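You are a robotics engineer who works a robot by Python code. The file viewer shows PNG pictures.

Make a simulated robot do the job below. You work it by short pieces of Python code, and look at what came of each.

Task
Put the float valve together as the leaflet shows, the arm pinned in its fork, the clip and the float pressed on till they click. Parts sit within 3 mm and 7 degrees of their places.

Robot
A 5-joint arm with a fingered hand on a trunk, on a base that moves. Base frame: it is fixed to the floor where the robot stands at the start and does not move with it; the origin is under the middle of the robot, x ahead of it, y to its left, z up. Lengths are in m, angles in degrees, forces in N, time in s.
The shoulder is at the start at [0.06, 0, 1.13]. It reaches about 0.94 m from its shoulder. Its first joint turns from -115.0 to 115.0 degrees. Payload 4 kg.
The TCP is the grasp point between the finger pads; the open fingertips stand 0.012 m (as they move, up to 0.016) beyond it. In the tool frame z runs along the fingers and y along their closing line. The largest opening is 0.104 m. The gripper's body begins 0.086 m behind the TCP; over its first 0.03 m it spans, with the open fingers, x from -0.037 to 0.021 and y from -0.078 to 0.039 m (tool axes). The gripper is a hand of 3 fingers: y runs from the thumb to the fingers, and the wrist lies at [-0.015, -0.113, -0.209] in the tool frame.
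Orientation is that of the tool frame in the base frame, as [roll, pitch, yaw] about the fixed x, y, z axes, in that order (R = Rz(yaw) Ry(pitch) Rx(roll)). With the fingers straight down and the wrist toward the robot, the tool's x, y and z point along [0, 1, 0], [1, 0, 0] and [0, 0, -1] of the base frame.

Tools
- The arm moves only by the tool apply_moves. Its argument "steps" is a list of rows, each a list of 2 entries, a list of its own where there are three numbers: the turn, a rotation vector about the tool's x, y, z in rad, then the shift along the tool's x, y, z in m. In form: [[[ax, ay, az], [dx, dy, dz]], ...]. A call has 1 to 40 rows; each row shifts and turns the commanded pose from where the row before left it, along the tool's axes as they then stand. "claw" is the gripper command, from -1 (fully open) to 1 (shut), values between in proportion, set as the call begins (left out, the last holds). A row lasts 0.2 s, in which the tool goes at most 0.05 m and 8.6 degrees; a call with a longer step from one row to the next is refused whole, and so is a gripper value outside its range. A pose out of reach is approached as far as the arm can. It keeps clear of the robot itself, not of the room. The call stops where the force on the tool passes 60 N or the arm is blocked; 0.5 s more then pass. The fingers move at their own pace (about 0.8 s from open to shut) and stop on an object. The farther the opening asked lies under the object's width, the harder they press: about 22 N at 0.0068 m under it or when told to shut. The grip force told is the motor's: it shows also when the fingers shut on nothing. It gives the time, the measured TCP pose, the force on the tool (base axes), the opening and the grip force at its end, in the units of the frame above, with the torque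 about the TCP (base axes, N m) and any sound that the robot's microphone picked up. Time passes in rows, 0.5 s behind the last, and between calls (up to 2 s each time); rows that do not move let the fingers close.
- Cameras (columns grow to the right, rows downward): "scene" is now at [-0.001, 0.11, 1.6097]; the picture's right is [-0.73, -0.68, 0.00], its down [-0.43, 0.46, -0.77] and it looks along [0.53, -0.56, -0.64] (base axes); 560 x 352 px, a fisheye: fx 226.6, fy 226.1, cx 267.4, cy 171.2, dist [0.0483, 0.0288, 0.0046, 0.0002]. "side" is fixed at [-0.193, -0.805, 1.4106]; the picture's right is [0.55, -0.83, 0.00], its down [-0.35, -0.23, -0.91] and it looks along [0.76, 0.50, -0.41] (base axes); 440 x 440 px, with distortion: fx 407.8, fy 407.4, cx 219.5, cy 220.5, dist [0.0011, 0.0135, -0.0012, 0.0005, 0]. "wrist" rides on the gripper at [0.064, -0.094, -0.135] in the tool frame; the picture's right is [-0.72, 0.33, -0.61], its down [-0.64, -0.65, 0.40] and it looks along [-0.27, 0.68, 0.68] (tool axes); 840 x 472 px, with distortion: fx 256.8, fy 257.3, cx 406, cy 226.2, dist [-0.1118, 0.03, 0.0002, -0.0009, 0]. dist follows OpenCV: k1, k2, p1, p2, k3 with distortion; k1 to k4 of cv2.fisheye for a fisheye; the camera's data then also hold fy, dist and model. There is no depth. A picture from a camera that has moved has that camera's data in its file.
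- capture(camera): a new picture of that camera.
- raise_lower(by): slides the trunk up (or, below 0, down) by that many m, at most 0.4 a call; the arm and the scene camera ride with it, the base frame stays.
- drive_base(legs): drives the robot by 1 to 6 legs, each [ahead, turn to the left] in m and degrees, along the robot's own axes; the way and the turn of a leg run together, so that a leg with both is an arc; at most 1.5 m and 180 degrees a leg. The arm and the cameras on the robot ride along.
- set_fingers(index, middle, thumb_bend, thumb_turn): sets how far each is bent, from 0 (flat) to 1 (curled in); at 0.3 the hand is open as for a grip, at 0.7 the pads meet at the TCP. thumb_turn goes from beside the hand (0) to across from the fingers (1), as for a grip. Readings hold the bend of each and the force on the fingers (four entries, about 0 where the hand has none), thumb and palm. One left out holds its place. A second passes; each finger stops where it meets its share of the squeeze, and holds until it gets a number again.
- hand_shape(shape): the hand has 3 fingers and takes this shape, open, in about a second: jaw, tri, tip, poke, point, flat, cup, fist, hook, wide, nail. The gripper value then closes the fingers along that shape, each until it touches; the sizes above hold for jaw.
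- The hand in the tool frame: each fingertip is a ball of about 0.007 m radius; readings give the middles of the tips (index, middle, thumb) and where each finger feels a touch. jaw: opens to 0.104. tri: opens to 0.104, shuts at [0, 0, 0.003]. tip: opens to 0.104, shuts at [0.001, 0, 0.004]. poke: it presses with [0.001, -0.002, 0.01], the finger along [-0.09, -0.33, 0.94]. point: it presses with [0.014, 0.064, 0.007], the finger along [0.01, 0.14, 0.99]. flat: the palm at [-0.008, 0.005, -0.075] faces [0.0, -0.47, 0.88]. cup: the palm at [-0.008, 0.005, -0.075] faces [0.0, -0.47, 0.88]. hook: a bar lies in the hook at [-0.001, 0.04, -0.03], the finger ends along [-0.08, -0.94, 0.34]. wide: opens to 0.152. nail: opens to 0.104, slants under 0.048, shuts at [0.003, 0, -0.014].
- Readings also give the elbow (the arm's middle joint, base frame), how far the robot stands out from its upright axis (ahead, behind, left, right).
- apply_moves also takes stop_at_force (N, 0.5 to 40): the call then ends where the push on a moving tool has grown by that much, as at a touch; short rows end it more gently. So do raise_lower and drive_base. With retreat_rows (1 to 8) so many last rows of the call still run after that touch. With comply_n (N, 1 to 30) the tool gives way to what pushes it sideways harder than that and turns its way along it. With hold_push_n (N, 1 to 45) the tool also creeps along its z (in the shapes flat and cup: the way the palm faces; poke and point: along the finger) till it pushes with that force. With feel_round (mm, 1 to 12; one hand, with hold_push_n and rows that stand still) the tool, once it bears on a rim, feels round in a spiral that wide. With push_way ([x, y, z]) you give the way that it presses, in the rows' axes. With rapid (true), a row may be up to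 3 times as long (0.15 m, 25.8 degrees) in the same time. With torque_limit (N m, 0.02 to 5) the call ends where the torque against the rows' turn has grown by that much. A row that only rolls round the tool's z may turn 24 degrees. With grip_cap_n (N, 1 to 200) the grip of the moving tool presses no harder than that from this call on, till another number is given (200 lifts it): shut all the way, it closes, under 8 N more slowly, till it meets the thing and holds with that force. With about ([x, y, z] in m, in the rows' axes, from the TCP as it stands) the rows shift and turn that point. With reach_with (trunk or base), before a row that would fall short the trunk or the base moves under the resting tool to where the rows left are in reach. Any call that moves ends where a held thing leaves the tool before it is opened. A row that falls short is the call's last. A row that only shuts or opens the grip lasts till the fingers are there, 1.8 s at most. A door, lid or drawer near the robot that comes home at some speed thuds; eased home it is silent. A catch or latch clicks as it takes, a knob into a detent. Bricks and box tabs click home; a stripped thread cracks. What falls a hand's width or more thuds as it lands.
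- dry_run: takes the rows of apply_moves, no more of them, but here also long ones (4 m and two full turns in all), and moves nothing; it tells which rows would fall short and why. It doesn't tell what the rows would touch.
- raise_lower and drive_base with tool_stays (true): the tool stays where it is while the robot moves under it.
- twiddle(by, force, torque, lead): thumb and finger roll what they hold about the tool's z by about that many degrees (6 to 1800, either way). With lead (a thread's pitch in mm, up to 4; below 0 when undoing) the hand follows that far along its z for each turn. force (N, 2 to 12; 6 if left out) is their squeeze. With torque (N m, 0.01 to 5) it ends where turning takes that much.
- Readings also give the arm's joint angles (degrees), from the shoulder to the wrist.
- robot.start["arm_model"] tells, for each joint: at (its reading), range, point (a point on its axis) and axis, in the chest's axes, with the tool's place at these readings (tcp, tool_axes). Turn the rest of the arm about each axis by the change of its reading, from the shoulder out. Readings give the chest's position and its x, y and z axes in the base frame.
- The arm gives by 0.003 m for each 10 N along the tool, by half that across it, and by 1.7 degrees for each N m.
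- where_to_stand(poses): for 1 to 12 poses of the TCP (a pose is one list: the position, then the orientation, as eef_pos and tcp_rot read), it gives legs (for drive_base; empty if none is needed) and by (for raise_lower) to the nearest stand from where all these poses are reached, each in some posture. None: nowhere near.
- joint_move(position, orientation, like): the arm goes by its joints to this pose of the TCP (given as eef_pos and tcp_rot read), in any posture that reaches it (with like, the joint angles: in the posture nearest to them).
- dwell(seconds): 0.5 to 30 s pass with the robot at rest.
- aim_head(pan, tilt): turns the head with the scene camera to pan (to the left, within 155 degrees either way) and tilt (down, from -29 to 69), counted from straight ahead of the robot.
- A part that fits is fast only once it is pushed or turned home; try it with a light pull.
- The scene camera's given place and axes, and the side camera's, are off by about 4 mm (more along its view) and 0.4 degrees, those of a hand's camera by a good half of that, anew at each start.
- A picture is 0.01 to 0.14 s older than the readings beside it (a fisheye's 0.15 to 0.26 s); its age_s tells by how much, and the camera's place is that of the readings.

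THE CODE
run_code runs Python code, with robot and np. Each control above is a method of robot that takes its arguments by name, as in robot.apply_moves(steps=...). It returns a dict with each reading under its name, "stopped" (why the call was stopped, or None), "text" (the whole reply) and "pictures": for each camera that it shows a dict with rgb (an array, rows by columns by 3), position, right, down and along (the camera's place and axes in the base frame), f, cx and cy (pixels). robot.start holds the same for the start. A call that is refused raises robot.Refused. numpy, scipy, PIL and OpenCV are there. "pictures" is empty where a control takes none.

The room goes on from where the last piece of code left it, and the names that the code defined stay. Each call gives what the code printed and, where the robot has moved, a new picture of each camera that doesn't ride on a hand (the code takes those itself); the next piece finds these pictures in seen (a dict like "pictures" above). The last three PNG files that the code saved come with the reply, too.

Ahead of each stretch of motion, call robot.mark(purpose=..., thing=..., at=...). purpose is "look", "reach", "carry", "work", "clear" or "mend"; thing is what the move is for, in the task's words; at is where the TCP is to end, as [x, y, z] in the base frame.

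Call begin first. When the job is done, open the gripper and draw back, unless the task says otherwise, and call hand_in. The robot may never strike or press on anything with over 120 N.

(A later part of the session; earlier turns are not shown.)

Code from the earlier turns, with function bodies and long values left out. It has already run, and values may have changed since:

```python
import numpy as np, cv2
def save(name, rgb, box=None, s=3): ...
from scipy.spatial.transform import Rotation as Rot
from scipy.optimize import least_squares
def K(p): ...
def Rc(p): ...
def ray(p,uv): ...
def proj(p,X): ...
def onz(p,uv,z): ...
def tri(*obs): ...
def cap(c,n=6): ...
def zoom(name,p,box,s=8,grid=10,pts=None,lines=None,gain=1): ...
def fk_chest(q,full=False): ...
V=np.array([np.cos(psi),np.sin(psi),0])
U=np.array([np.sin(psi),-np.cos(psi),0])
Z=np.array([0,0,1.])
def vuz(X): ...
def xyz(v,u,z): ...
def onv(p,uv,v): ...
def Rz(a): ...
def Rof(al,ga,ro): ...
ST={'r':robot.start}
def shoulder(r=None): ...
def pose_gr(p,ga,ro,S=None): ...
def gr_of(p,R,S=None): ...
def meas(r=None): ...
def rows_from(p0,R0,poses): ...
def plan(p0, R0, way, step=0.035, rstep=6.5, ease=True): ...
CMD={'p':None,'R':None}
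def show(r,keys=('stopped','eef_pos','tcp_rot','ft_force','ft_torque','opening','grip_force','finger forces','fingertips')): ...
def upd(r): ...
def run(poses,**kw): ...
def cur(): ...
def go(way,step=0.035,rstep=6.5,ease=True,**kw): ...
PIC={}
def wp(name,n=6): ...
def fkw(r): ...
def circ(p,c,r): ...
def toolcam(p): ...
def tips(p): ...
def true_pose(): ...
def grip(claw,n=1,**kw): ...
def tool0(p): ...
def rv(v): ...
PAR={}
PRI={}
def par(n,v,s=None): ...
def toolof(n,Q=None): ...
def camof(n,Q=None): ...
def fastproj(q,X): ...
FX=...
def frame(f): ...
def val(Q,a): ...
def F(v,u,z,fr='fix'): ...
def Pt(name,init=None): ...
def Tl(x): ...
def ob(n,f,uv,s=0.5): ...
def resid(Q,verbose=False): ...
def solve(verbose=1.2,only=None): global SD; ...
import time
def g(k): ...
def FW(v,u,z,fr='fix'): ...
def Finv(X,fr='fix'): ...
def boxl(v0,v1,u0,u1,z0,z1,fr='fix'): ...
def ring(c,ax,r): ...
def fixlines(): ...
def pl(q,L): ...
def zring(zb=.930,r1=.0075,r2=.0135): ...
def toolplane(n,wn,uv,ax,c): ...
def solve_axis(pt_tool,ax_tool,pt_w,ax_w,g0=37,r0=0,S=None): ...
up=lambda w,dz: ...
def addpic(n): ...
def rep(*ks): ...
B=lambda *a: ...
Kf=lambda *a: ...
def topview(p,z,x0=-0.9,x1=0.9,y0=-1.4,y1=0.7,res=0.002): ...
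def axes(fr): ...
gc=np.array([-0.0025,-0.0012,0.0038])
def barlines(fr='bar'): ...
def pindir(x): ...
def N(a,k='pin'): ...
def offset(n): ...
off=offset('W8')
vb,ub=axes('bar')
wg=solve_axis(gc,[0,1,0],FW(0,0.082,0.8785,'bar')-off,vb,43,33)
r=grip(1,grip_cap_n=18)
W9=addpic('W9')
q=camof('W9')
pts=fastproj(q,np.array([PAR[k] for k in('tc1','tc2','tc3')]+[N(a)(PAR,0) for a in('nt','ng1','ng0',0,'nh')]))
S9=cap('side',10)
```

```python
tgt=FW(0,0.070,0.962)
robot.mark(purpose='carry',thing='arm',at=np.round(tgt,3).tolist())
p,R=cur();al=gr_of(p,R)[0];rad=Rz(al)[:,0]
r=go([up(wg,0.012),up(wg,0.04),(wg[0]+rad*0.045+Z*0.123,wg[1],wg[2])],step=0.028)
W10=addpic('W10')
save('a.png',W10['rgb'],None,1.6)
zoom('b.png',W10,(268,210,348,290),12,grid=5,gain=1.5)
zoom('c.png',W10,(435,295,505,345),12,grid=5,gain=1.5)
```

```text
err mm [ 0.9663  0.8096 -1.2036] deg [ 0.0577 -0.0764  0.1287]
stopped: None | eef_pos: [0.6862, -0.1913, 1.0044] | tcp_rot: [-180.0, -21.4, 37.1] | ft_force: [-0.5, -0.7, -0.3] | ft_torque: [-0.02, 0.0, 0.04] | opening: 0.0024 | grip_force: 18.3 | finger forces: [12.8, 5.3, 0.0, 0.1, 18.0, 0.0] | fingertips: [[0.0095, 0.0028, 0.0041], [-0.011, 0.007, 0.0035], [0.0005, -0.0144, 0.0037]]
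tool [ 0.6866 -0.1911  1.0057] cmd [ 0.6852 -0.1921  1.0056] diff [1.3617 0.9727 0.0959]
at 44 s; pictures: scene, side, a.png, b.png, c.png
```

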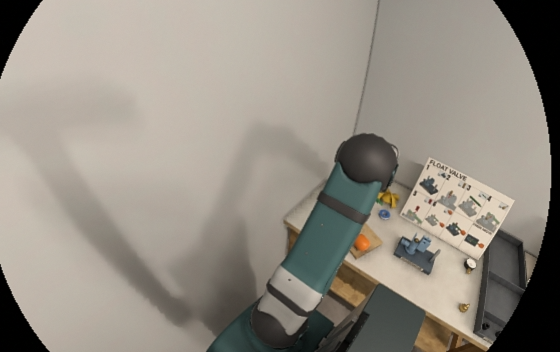

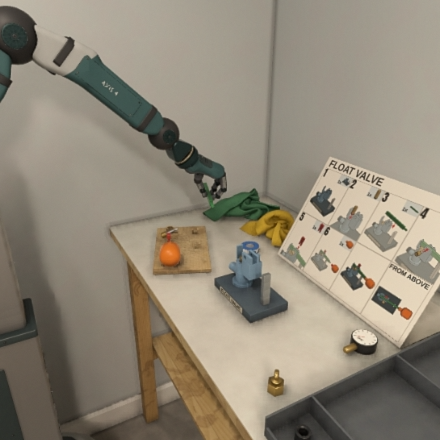

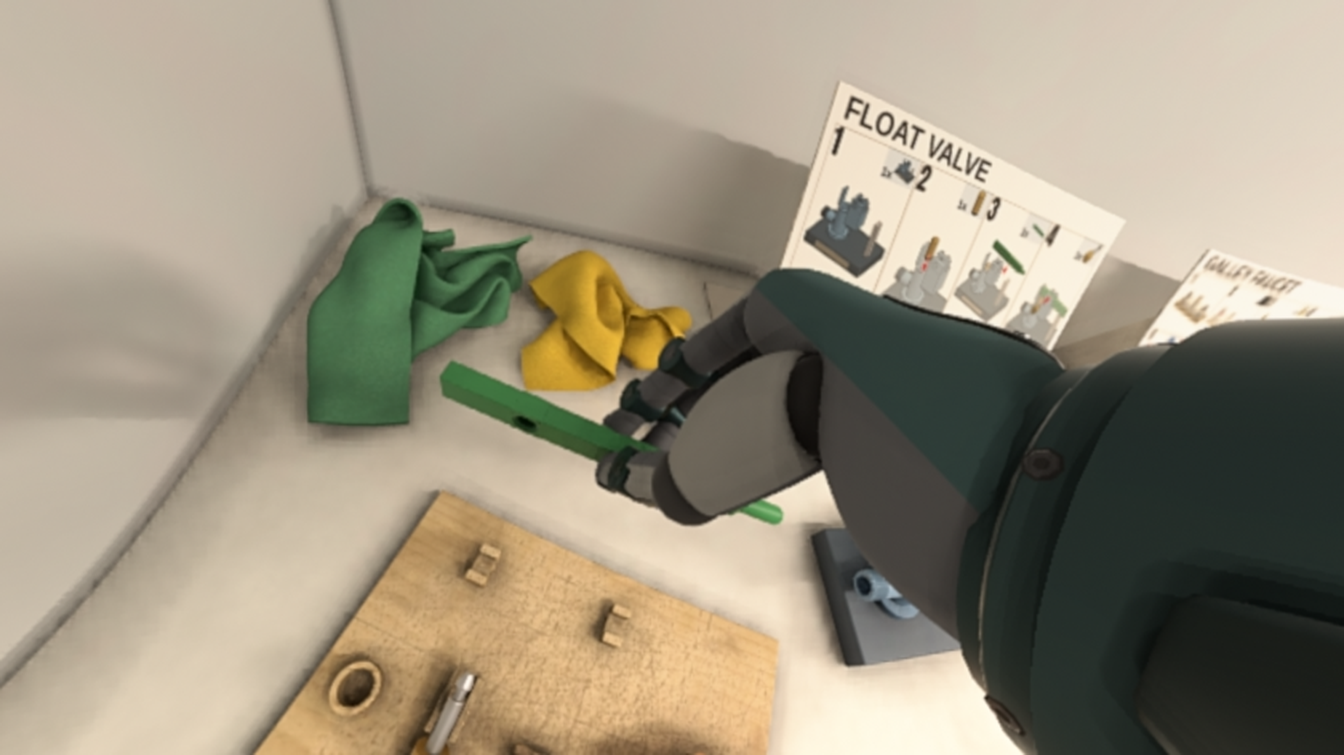

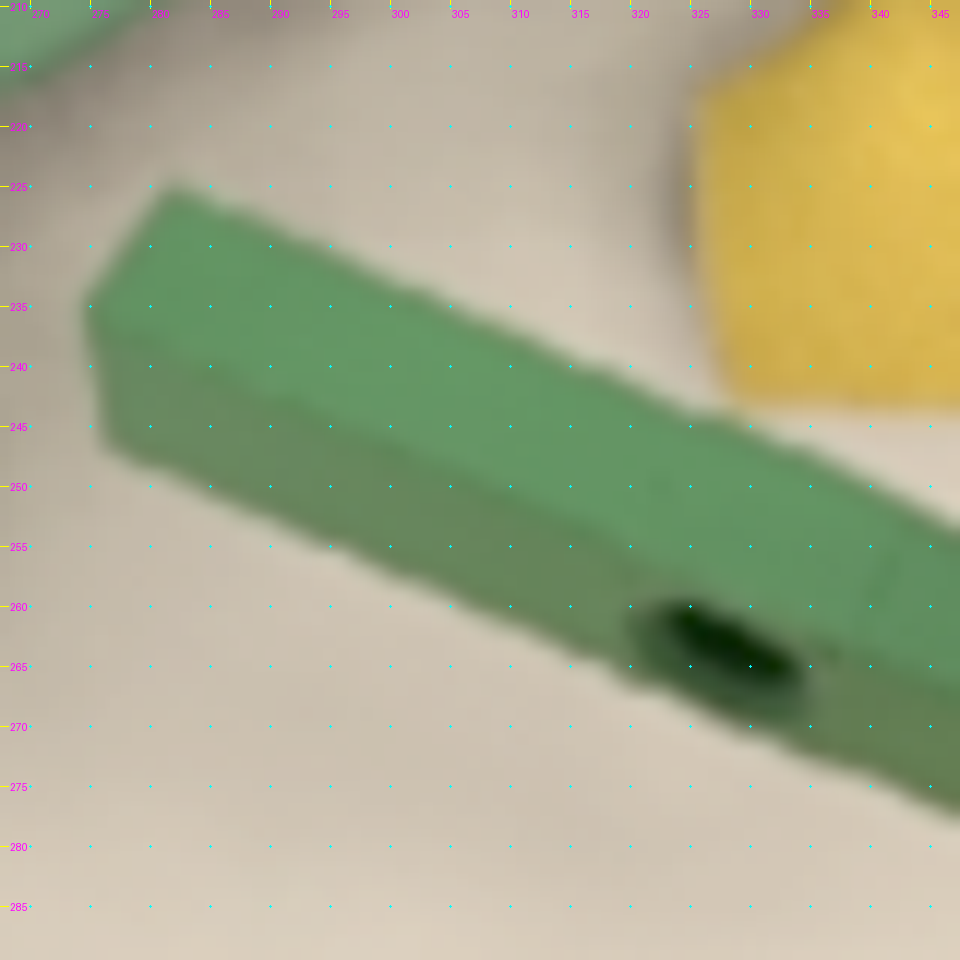

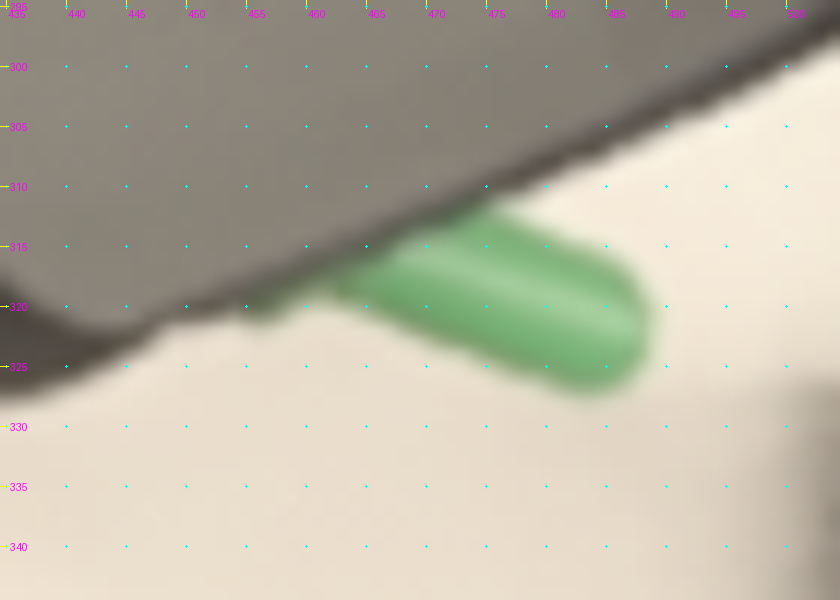

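```python
S10=cap('side',10);PIC['S10']=S10
# in-hand pose: point(v,u,z rel. bar origin at z=0.878) -> tool
t9,R9=toolof('W9');o,M=frame(PAR['bar']);Mr=np.c_[M[:,1],M[:,0],M[:,2]]  # right-handed: u,v,z
print(np.linalg.det(Mr))
HB0=(R9.T@(FW(0,.082,.878,'bar')-t9),R9.T@Mr)
par('hb',np.zeros(6),[.003,.005,.0015,.05,.1,.1]);PAR['hb'][1]=-.003
def hbpose(Q,k='hb'): return HB0[0]+Q[k][:3],HB0[1]@rv(Q[k][3:])
def HB(v,u,z,wn,k='hb'):
    def f(Q,n):
        t,R=toolof(wn,Q);c,Rb=hbpose(Q,k)
        return t+R@(c+Rb@np.array([val(Q,u)-.082,val(Q,v),val(Q,z)-.878]))
    f.label=f'{k}({v},{u},{z})';return f
for a,uv,s in [(('-at',0,'az1'),(274.3,235),.5),(('at',0,'az1'),(282,224.5),.5),(('-at',0,'az0'),(276.3,247),.5),(('-at','ahu','ahz'),(327.8,264),.6),(('-at','aL','az0'),(457,322),.7),((0,'aS','asz'),(485.3,321.5),1)]: ob('W10',HB(*a,'W10'),uv,s)
solve(only=['hb']);rep('hb')
def hblines(wn,k='hb'):
    f=lambda v,u,z:HB(v,u,z,wn,k)(PAR,0)
    L=[[f(v,u,z) for v,u in[('-at',0),('at',0),('at','aL'),('-at','aL'),('-at',0)]] for z in('az0','az1')]
    return L+[[f(v,u,'az0'),f(v,u,'az1')] for v in('-at','at') for u in(0,'aL')]+[[f(0,'aL','asz'),f(0,'aS','asz')]]
zoom('a.png',W10,(260,200,500,340),5,grid=0,gain=1.3,lines=pl(camof('W10'),hblines('W10')))
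zoom('b.png',S10,(185,160,240,220),15,grid=5,gain=1.4,lines=pl(camof('S10'),hblines('W10')))
zoom('c.png',S10,(185,160,240,220),15,grid=5,gain=1.4)
```

```text
1.0
W4 fix(c1,hu,hz) [-1.4  0.1]
W4 tape [0.4 1.3]
W1 fix(c2,cu0,zc) [-0.2 -1.3]
W1 fix(-c2,hu,hz) [1.  1.4]
W0 clip(-kt,kw,kz) [ 0.2 -1.3]
W8 pin(nt) [1.5 0.3]
cost 77.77776133320944 490
hb [ 2.5 -3.6  0.6 40.8 17.8 93.4]±[ 0.4  0.3  0.6 26.8 15.2  8.2]
at 44 s; pictures: a.png, b.png, c.png
```

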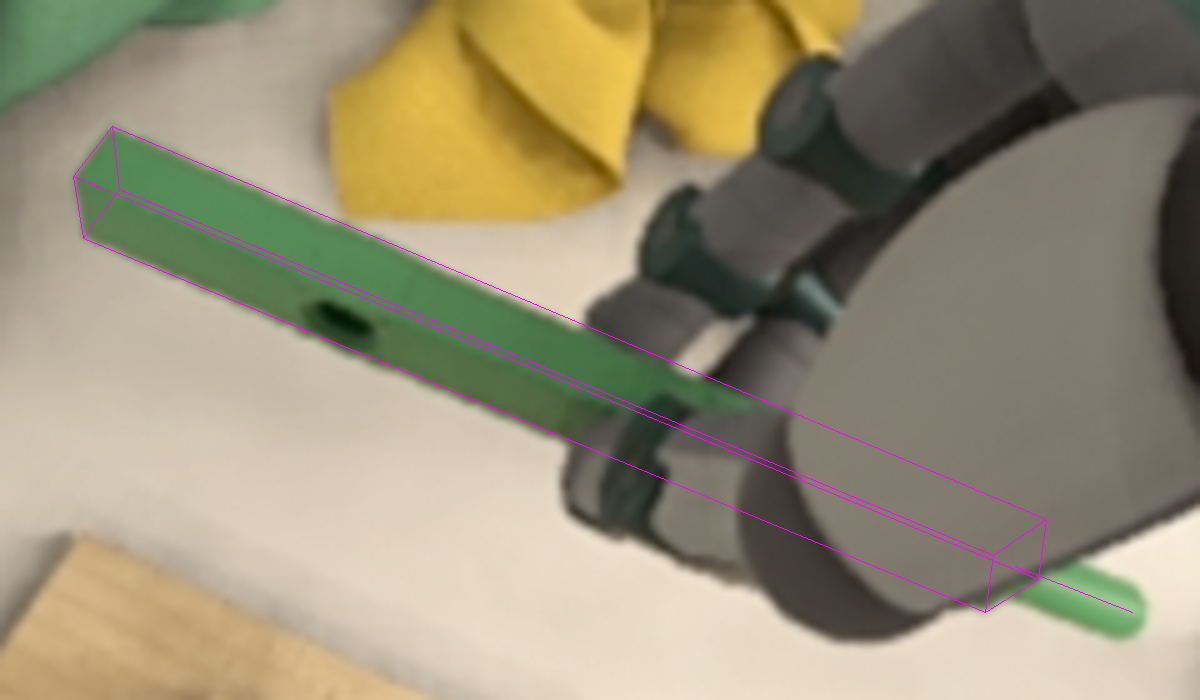

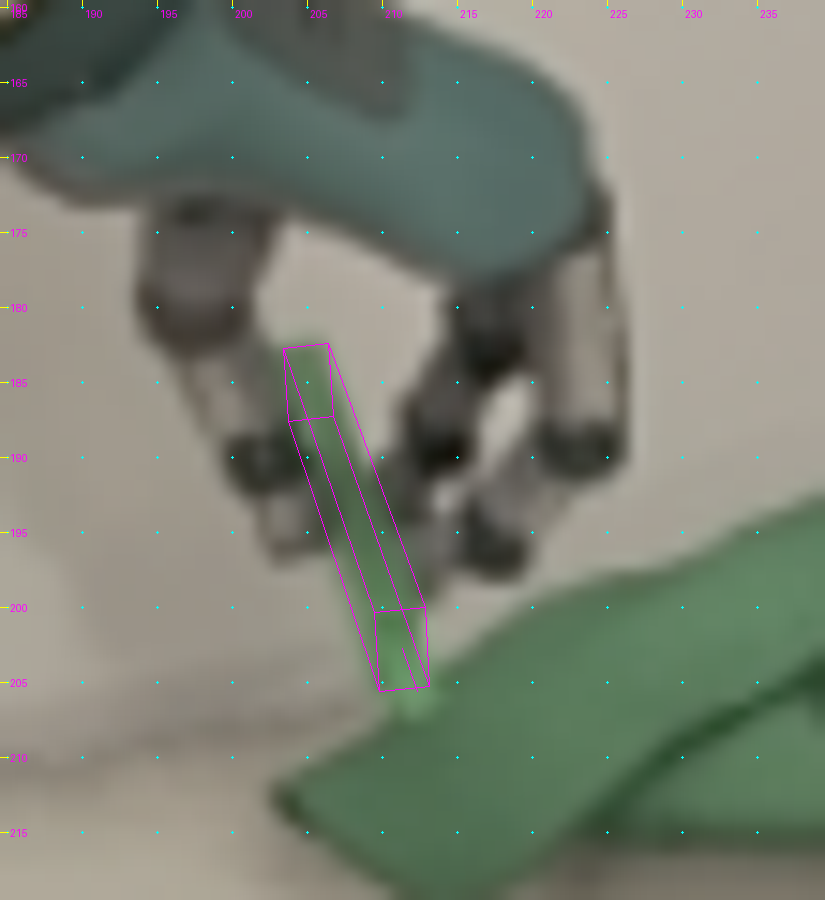

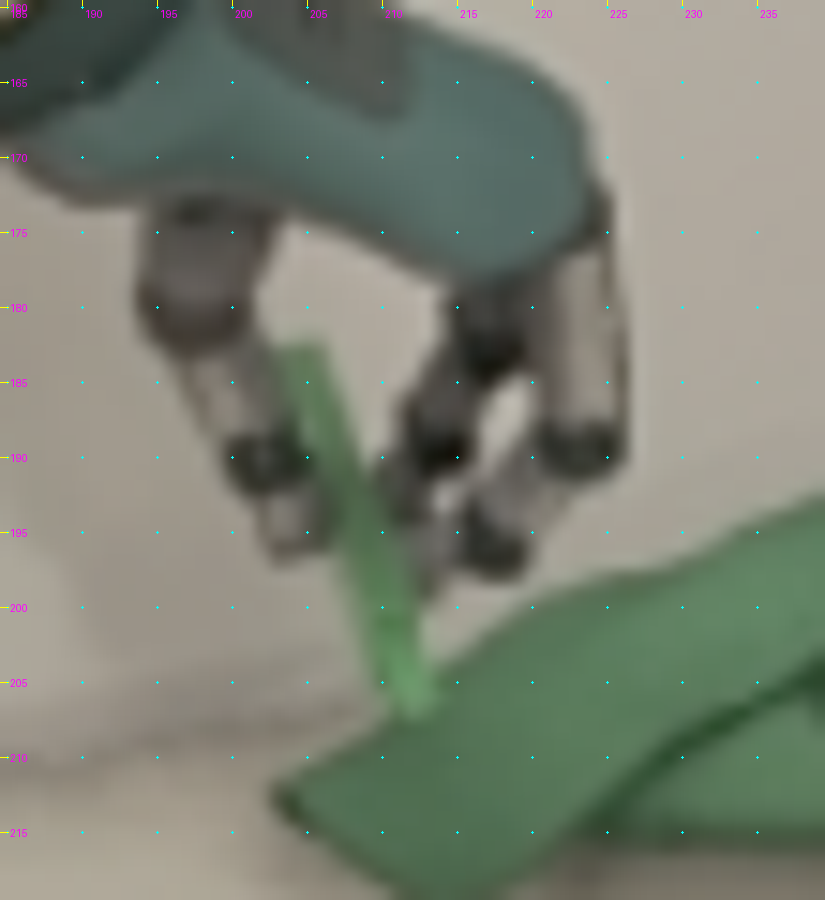

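```python
ob('S10',HB(0,0,'az1','W10'),(204.5,182.2),.5);ob('S10',HB(0,'aS','asz','W10'),(212.2,206),.5)
solve(verbose=2,only=['hb']);rep('hb')
def place_pose(k='hb',dz=0,du=0,dv=0):
    c,Rb=hbpose(PAR,k);o,M=frame(PAR['fix']);Mr=np.c_[M[:,1],M[:,0],M[:,2]]
    R=Mr@Rb.T; X=FW(dv,g('hu')-g('ahu')+.082+du,g('zp')+(.878-g('az0'))+dz)
    return X-R@c,R
pP,RP=place_pose();print(pP,Rot.from_matrix(RP).as_euler('xyz',degrees=True))
def sim_legs(legs,r=None):
    r=r or ST['r'];x,y=np.array(r['chest position'])[:2];h=np.arctan2(r['chest axes'][0][1],r['chest axes'][0][0]);x0,y0,h0=x,y,h;path=[]
    p=meas(r)[0];rel=Rz(-np.degrees(h0))@(p-[x0,y0,0])
    for s,t in legs:
        for i in range(20):
            h+=np.radians(t)/40;x+=s/20*np.cos(h);y+=s/20*np.sin(h);h+=np.radians(t)/40
            path.append((x,y,h,*(np.array([x,y,0])+Rz(np.degrees(h))@rel)))
    S=np.array([x+.06*np.cos(h),y+.06*np.sin(h),r['chest position'][2]]);return S,np.array(path)
for legs in ([[-0.30,0],[-0.20,20]],[[-0.28,0],[-0.22,20]],[[-0.25,0],[-0.25,19]],[[-0.2,0],[-0.3,19]]):
    S,path=sim_legs(legs);print(legs,'base',vuz(np.r_[path[-1,:2],0])[:2],np.round(gr_of(pP,RP,S),3),'tool end',vuz(path[-1,3:]),'target',vuz(pP),'max u',max(path[:,3:]@U))
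```

```text
cost 78.3117340896679 494
hb [ 2.3 -3.7  0.4 46.  27.  97.2]±[ 0.3  0.3  0.5 26.4 10.1  5.8]
[ 0.4947 -0.4591  0.9614] [-177.17    -19.5952   55.5604]
[[-0.3, 0], [-0.2, 20]] base [0.0993 0.4437] [-11.114  38.749  30.052   1.859   0.483   0.028] tool end [0.6548 0.1329 1.0044] target [0.6526 0.1719 0.9614] max u 0.14553914180881794
[[-0.28, 0], [-0.22, 20]] base [0.1028 0.4433] [-11.038  38.751  30.112   1.811   0.479   0.028] tool end [0.6583 0.1325 1.0044] target [0.6526 0.1719 0.9614] max u 0.13254779684112267
[[-0.25, 0], [-0.25, 19]] base [0.1059 0.4432] [-10.946  38.753  30.184   1.754   0.475   0.028] tool end [0.6667 0.1422 1.0044] target [0.6526 0.1719 0.9614] max u 0.14218812347239695
[[-0.2, 0], [-0.3, 19]] base [0.1141 0.4424] [-10.751  38.758  30.336   1.631   0.467   0.028] tool end [0.6749 0.1413 1.0044] target [0.6526 0.1719 0.9614] max u 0.1413162951092428
at 44 s; pictures: none, as the robot has not moved
```

```python
from scipy.optimize import brentq
s=brentq(lambda s:gr_of(pP,RP,sim_legs([[-s,0],[-0.25,19.3]])[0])[3],0.2,0.4)
legs=[[-round(s,3),0],[-0.25,19.3]];S,path=sim_legs(legs);print(legs,path[-1,:2],np.degrees(path[-1,2]),vuz(path[-1,3:]),vuz(pP))
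r=upd(robot.drive_base(legs=legs));CMD['p']=None
print(r['text']);print(np.round(gr_of(pP,RP),2),vuz(meas()[0]))
W11=addpic('W11');PRI['eW11']=(np.zeros(6),np.array([.001,.001,.0005]+[np.radians(.12)]*3))
save('a.png',W11['rgb'],None,1.6)
zoom('b.png',W11,(260,200,500,380),5,grid=0,gain=1.3,lines=pl(camof('W11'),hblines('W11')+fixlines()))
```

```text
[[-0.275, 0], [-0.25, 19.3]] [-0.1266 -0.463 ] 80.92823135712811 [0.6656 0.1641 1.0044] [0.6526 0.1719 0.9614]
time: 47.5
eef_pos: [0.5097, -0.4588, 1.0045]
tcp_rot: [-179.9, -21.3, 56.3]
ft_force: [-0.9, -1.3, -0.3]
ft_torque: [-0.02, 0.01, -0.04]
opening: 0.0028
grip_force: 17.8
shape: jaw
bend: [0.7, 0.7, 0.65, 1.0]
finger forces: [12.9, 5.2, 0.0, 0.1, 18.1, 0.0]
fingertips: [[0.0095, 0.0028, 0.0041], [-0.0099, 0.0074, 0.0037], [0.0005, -0.0144, 0.0037]]
touch: [[0.0084, -0.0003, 0.004], [-0.0117, 0.0028, 0.0041], [0.002, -0.0084, 0.0039]]
joint angles: [88.8, 29.6, 0.0, 102.8, 0.0, 5.8, 33.0]
elbow: [0.0793, -0.4324, 1.4087]
trunk travel left (down, up): [-0.643, 0.347]
robot x, y, heading: [-0.129, -0.466, 80.8]
stands out: [0.286, 0.286, 0.326, 0.666]
chest position: [-0.1265, -0.4633, 1.1287]
chest axes: [[0.1591, 0.9873, 0.0004], [-0.9873, 0.1591, 0.0001], [0.0001, -0.0004, 1.0]]
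head pan, tilt: [-46.9, 39.5]
[-8.08 38.79 32.42 -0.04  0.48  0.03] [0.6657 0.1646 1.0045]
tool [ 0.5094 -0.4589  1.0054] cmd None diff None
at 47 s; pictures: scene, side, a.png, b.png
```

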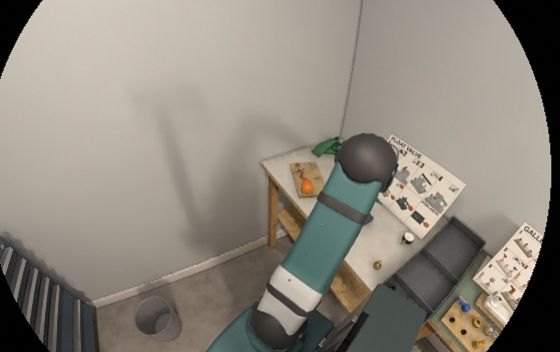

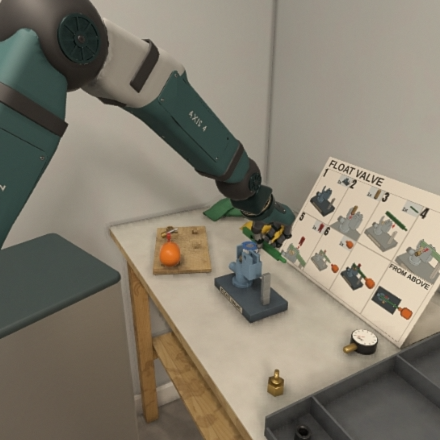

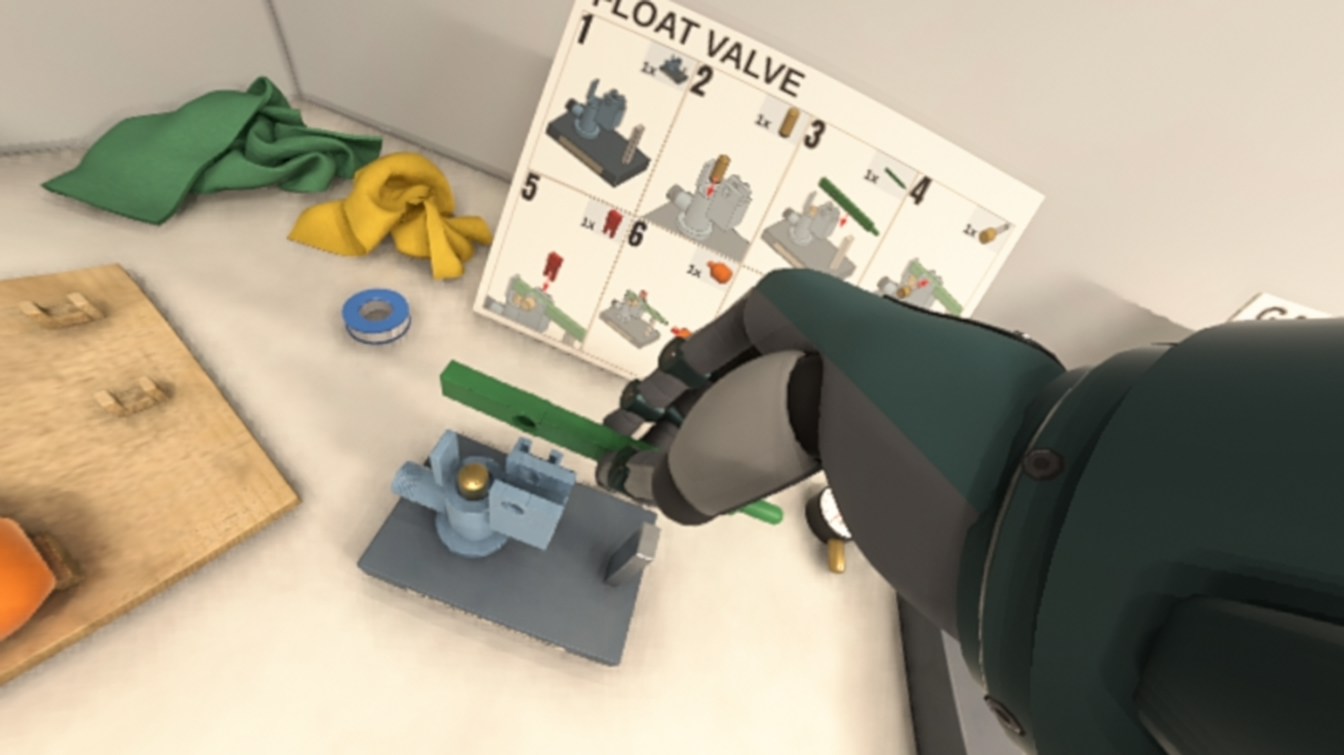

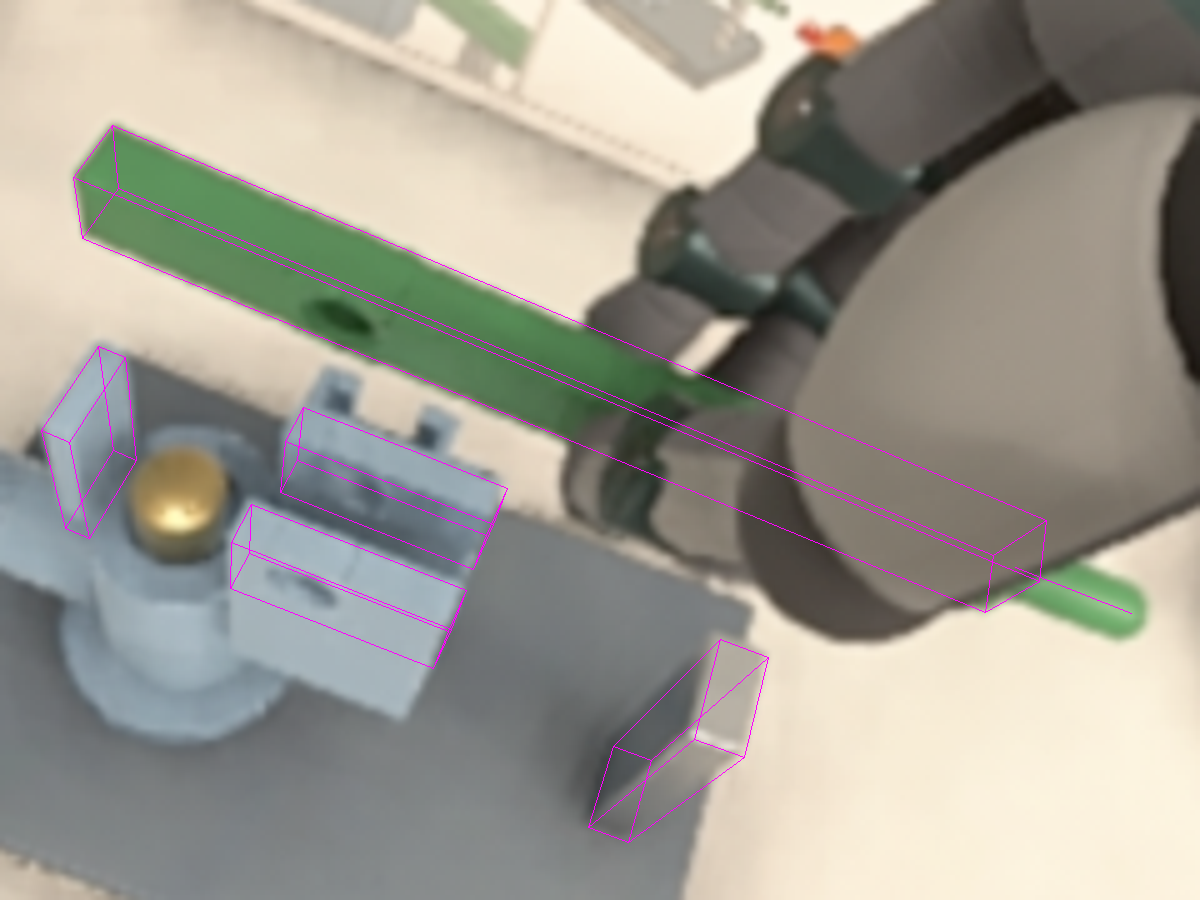

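```python
zoom('a.png',W11,(262,262,372,352),12,grid=5,gain=1.1)
zoom('b.png',W11,(360,305,425,425),10,grid=5,gain=1.3)
S11=cap('side',10);PIC['S11']=S11
zoom('c.png',S11,(225,205,305,285),13,grid=5,gain=1.4,lines=pl(camof('S11'),hblines('W11')))
```

```text
at 47 s; pictures: a.png, b.png, c.png
```

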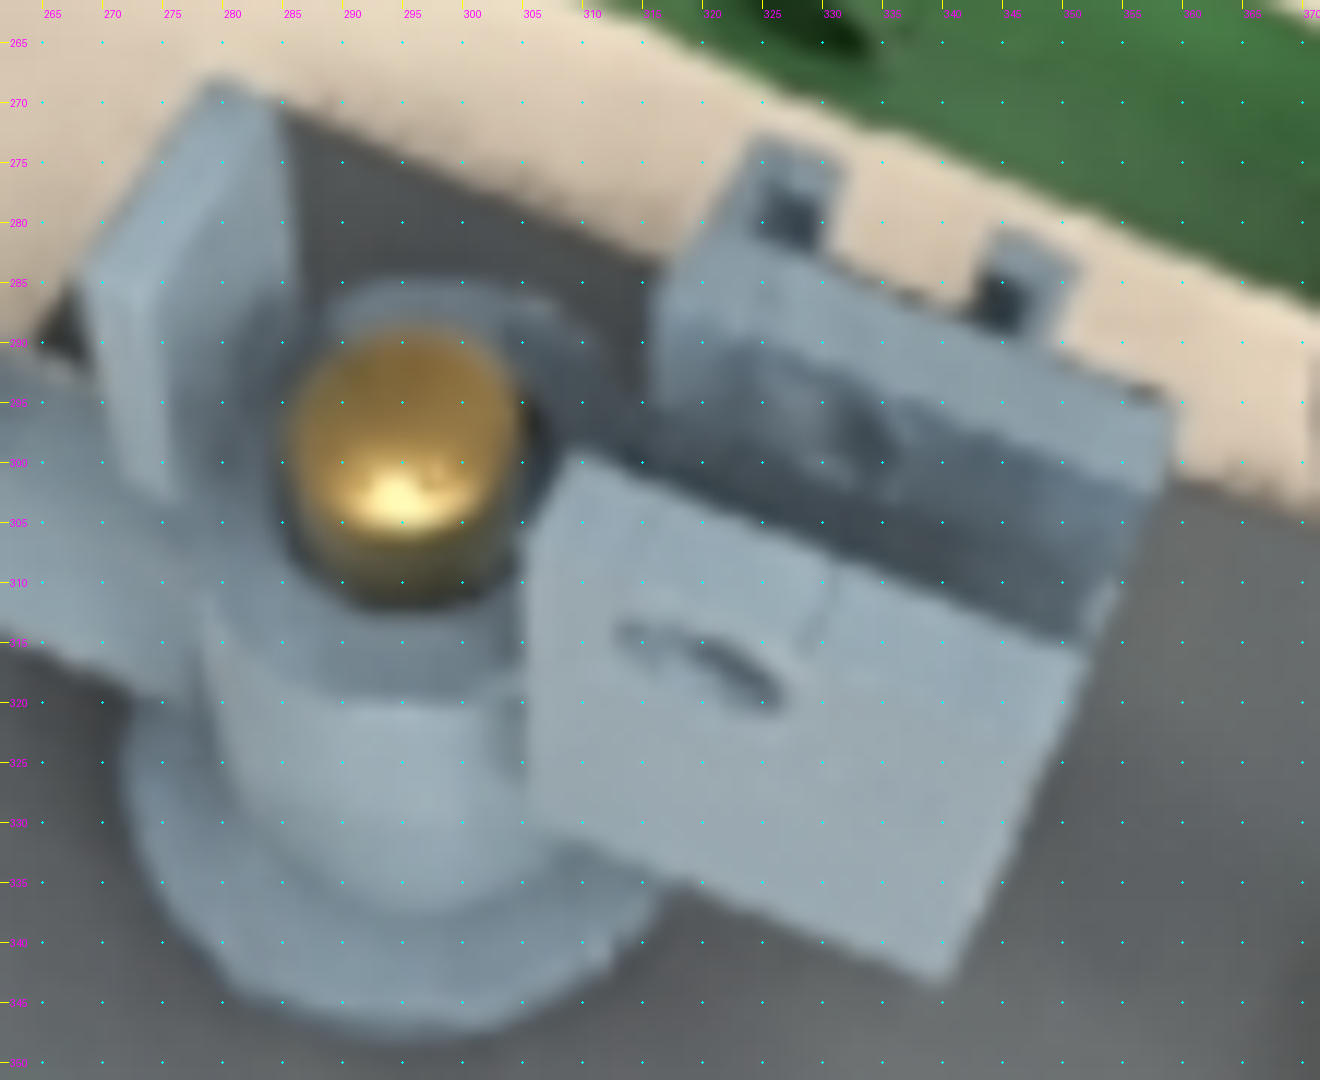

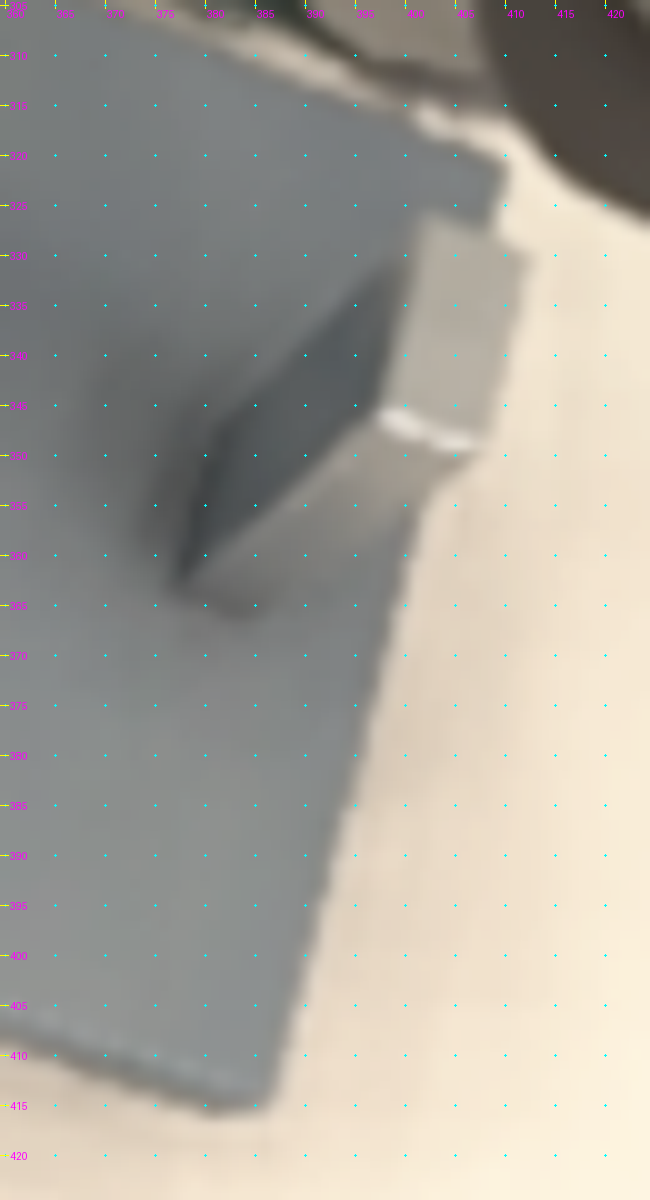

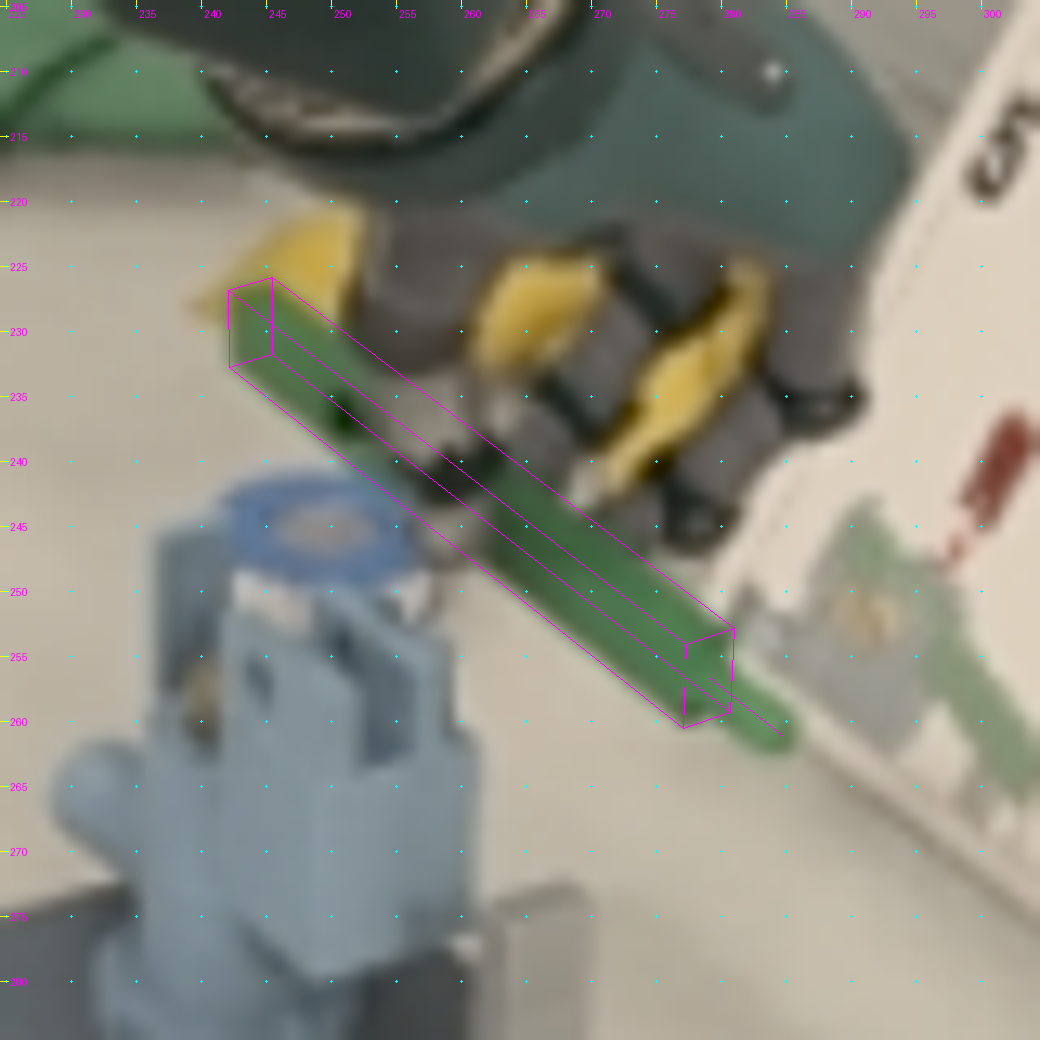

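```python
for k,v in dict(gv=.02,gu0=.015,gl0=.021,gl1=.032,gu1=.038,gz=.964).items(): par(k,[v],[.01])
for a,uv,s in [(('sw','s0','zs'),(278.7,267.3),.5),(('sw','s1','zs'),(284.2,269.7),.6),(('-sw','s0','zs'),(267.5,283.7),.5),(('-sw','s1','zs'),(273.2,286),.6),(('c1','cu0','zc'),(316,286.3),.8),(('c2','cu1','zc'),(360,294.7),.5),(('c1','cu1','zc'),(356.8,302.8),.6),
 (('-c1','cu0','zc'),(309,298.5),.5),(('-c2','cu0','zc'),(305,306),.7),(('-c1','cu1','zc'),(352.3,315.7),.5),(('-c2','hu','hz'),(319.8,317.8),.7),(('c1','hu','hz'),(330.5,296.5),1),
 (('pw','p0','zp'),(401.5,325.3),.6),(('pw','p1','zp'),(412.5,329.7),.6),(('-pw','p0','zp'),(397.2,345.8),.5),(('-pw','p1','zp'),(407.7,349.7),.6),(('-pw','p0','zb'),(376.7,363.3),.6),(('bw','u1','zb'),(410.5,321),.6),(('-bw','u1','zb'),(386.5,416),.8),(('-bw','u0','zb'),(224,353),1),
 (('gv','gu0','gz'),(324.3,272),.5),(('gv','gl0','gz'),(332.3,275.2),.5),(('gv','gl1','gz'),(344.5,280),.5),(('gv','gu1','gz'),(352,283.3),.5)]: ob('W11',F(*a),uv,s)
for n,uv in [('W4',(462.7,357.3)),('W7',(526.7,390.7)),('W5',(411,268.3)),('W1',(604.2,439))]: ob(n,F('gv','gu0','gz'),uv,.7)
ob('W11',Pt('tape'),(235.3,194.3),.8)
for a,uv,s in [((0,'aS','asz'),(284.6,261),.5),(('-at','ahu','ahz'),(251,236.3),.5),(('-at','aL','az0'),(277.3,260.5),.6),(('at',0,'az1'),(245.7,226),.7)]: ob('S11',HB(*a,'W11'),uv,s)
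t=time.time();solve(verbose=1.4);print(time.time()-t)
rep('mount','eW11','hb','at','az0','az1','aL','aS','ahu','ahz','asz');rep('fix',*FX,'zr','gv','gu0','gl0','gl1','gu1','gz')
print('plunger top',[Finv(onz(camof('W11'),(295.3,298),z))*1000 for z in(.943,.945,.947)])
pP,RP=place_pose();print(pP,np.round(gr_of(pP,RP),2))
```

```text
W4 fix(c1,hu,hz) [-1.5  0.2]
W4 tape [0.6 1.3]
W1 fix(c2,cu0,zc) [-0.1 -1.5]
W1 fix(-c2,hu,hz) [0.8 1.4]
W8 pin(nt) [1.5 0.3]
W11 fix(-c2,hu,hz) [ 0.7 -1.4]
W11 fix(-bw,u0,zb) [-1.6 -0.3]
cost 92.2143587493325 410
12.161487102508545
mount [ 0.5 -1.2 -1.7  1.2 -0.4  0.2]±[0.5 0.9 1.  1.6 1.4 1.4]; eW11 [-1.1 -0.1  0.1  1.2 -0.6  1.4]±[0.5 0.6 0.4 1.9 1.9 1.8]; hb [ 2.2 -4.   0.2 42.7 25.6 97.8]±[ 0.6  0.9  0.6 27.1  9.1  5.4]; at [4.5]±[0.1]; az0 [871.]±[1.3]; az1 [886.4]±[1.2]; aL [137.7]±[0.4]; aS [156.7]±[0.6]; ahu [38.]±[0.4]; ahz [879.4]±[1.3]; asz [878.6]±[1.4]
fix [ 524.2 -392.8 -489.1]±[0.6 0.9 2.1]; bw [49.1]±[0.2]; u0 [-48.9]±[0.4]; u1 [114.1]±[0.5]; zb [874.1]±[1.2]; zt [853.6]±[1.4]; sw [7.6]±[0.1]; s0 [-17.5]±[0.2]; s1 [-13.]±[0.]; zs [968.5]±[1.1]; c1 [5.5]±[0.1]; c2 [11.9]±[0.2]; cu0 [14.3]±[0.3]; cu1 [48.]±[0.3]; zc [967.7]±[1.1]; pw [8.5]±[0.1]; p0 [90.6]±[0.4]; p1 [99.7]±[0.5]; zp [949.6]±[1.1]; hu [26.7]±[0.4]; hz [959.8]±[1.1]; zr [936.1]±[1.2]; gv [20.5]±[0.3]; gu0 [14.5]±[0.4]; gl0 [21.2]±[0.5]; gl1 [31.8]±[0.5]; gu1 [38.3]±[0.5]; gz [964.7]±[1.1]
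plunger top [array([ -0.1736,  -0.2173, 943.    ]), array([ -0.887 ,   0.2227, 945.    ]), array([ -1.6005,   0.6626, 947.    ])]
[ 0.4947 -0.4588  0.9613] [-8.03 38.99 32.5  -0.1   0.48  0.03]
at 47 s; pictures: none, as the robot has not moved
```

```python
CMD['p'],CMD['R']=toolof('W11')
def near_pose(p,R,pt=np.zeros(3)):
    # nearest reachable orientation, keeping tool point pt in place
    X=p+R@pt;gq=gr_of(p,R)
    def f(x):
        Rx=pose_gr(x[:3],x[3],x[4]);return np.r_[(x[:3]+Rx@pt-X)*100,Rot.from_matrix(Rx@R.T).as_rotvec()]
    s=least_squares(f,np.r_[p,gq[1],gq[2]],x_scale=[.01,.01,.01,1,1]);return s.x[:3],s.x[3],s.x[4]
wA=near_pose(*place_pose(dz=0.0225));print(wA)
r=go([(wA[0]+Z*0.006+V*0.002,wA[1],wA[2]),wA],step=0.012)
W12=addpic('W12');PRI['eW12']=PRI['eW11']
zoom('a.png',W12,(255,205,375,335),9,grid=5,gain=1.2)
zoom('b.png',W12,(260,200,500,380),5,grid=0,gain=1.3,lines=pl(camof('W12'),hblines('W12')+fixlines()))
def barrep(n,k='hb'):
    for u in(0,'ahu',.11,'aS'): print(u,'top',Finv(HB(0,u,'az1',n,k)(PAR,0))*1000,'bot',Finv(HB(0,u,'az0',n,k)(PAR,0))*1000)
barrep('W12')
```

```text
(array([ 0.4947, -0.4588,  0.9838]), np.float64(38.99372176512412), np.float64(32.46887311502536))
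err mm [0.6678 0.4806 0.3309] deg [0.0379 0.1313 0.0319]
stopped: None | eef_pos: [0.4954, -0.4583, 0.9841] | tcp_rot: [-177.2, -19.7, 55.6] | ft_force: [1.0, -1.0, 0.6] | ft_torque: [-0.01, 0.02, 0.03] | opening: 0.0031 | grip_force: 18.1 | finger forces: [14.2, 5.0, 0.0, 0.0, 19.3, 0.1] | fingertips: [[0.0087, 0.0047, 0.0037], [-0.0105, 0.0069, 0.0034], [0.0025, -0.013, 0.0028]]
tool [ 0.4948 -0.4584  0.9841] cmd [ 0.4947 -0.4588  0.9838] diff [0.0718 0.3353 0.304 ]
0 top [ -0.2088 -11.6506 987.8079] bot [ -0.2277 -11.6461 972.3823]
ahu top [ -0.1544  26.3838 987.8188] bot [ -0.1733  26.3883 972.3932]
0.11 top [ -0.0514  98.3493 987.8394] bot [ -0.0704  98.3538 972.4137]
aS top [  0.0154 145.0838 987.8527] bot [ -0.0035 145.0882 972.4271]
at 49 s; pictures: scene, side, a.png, b.png
```

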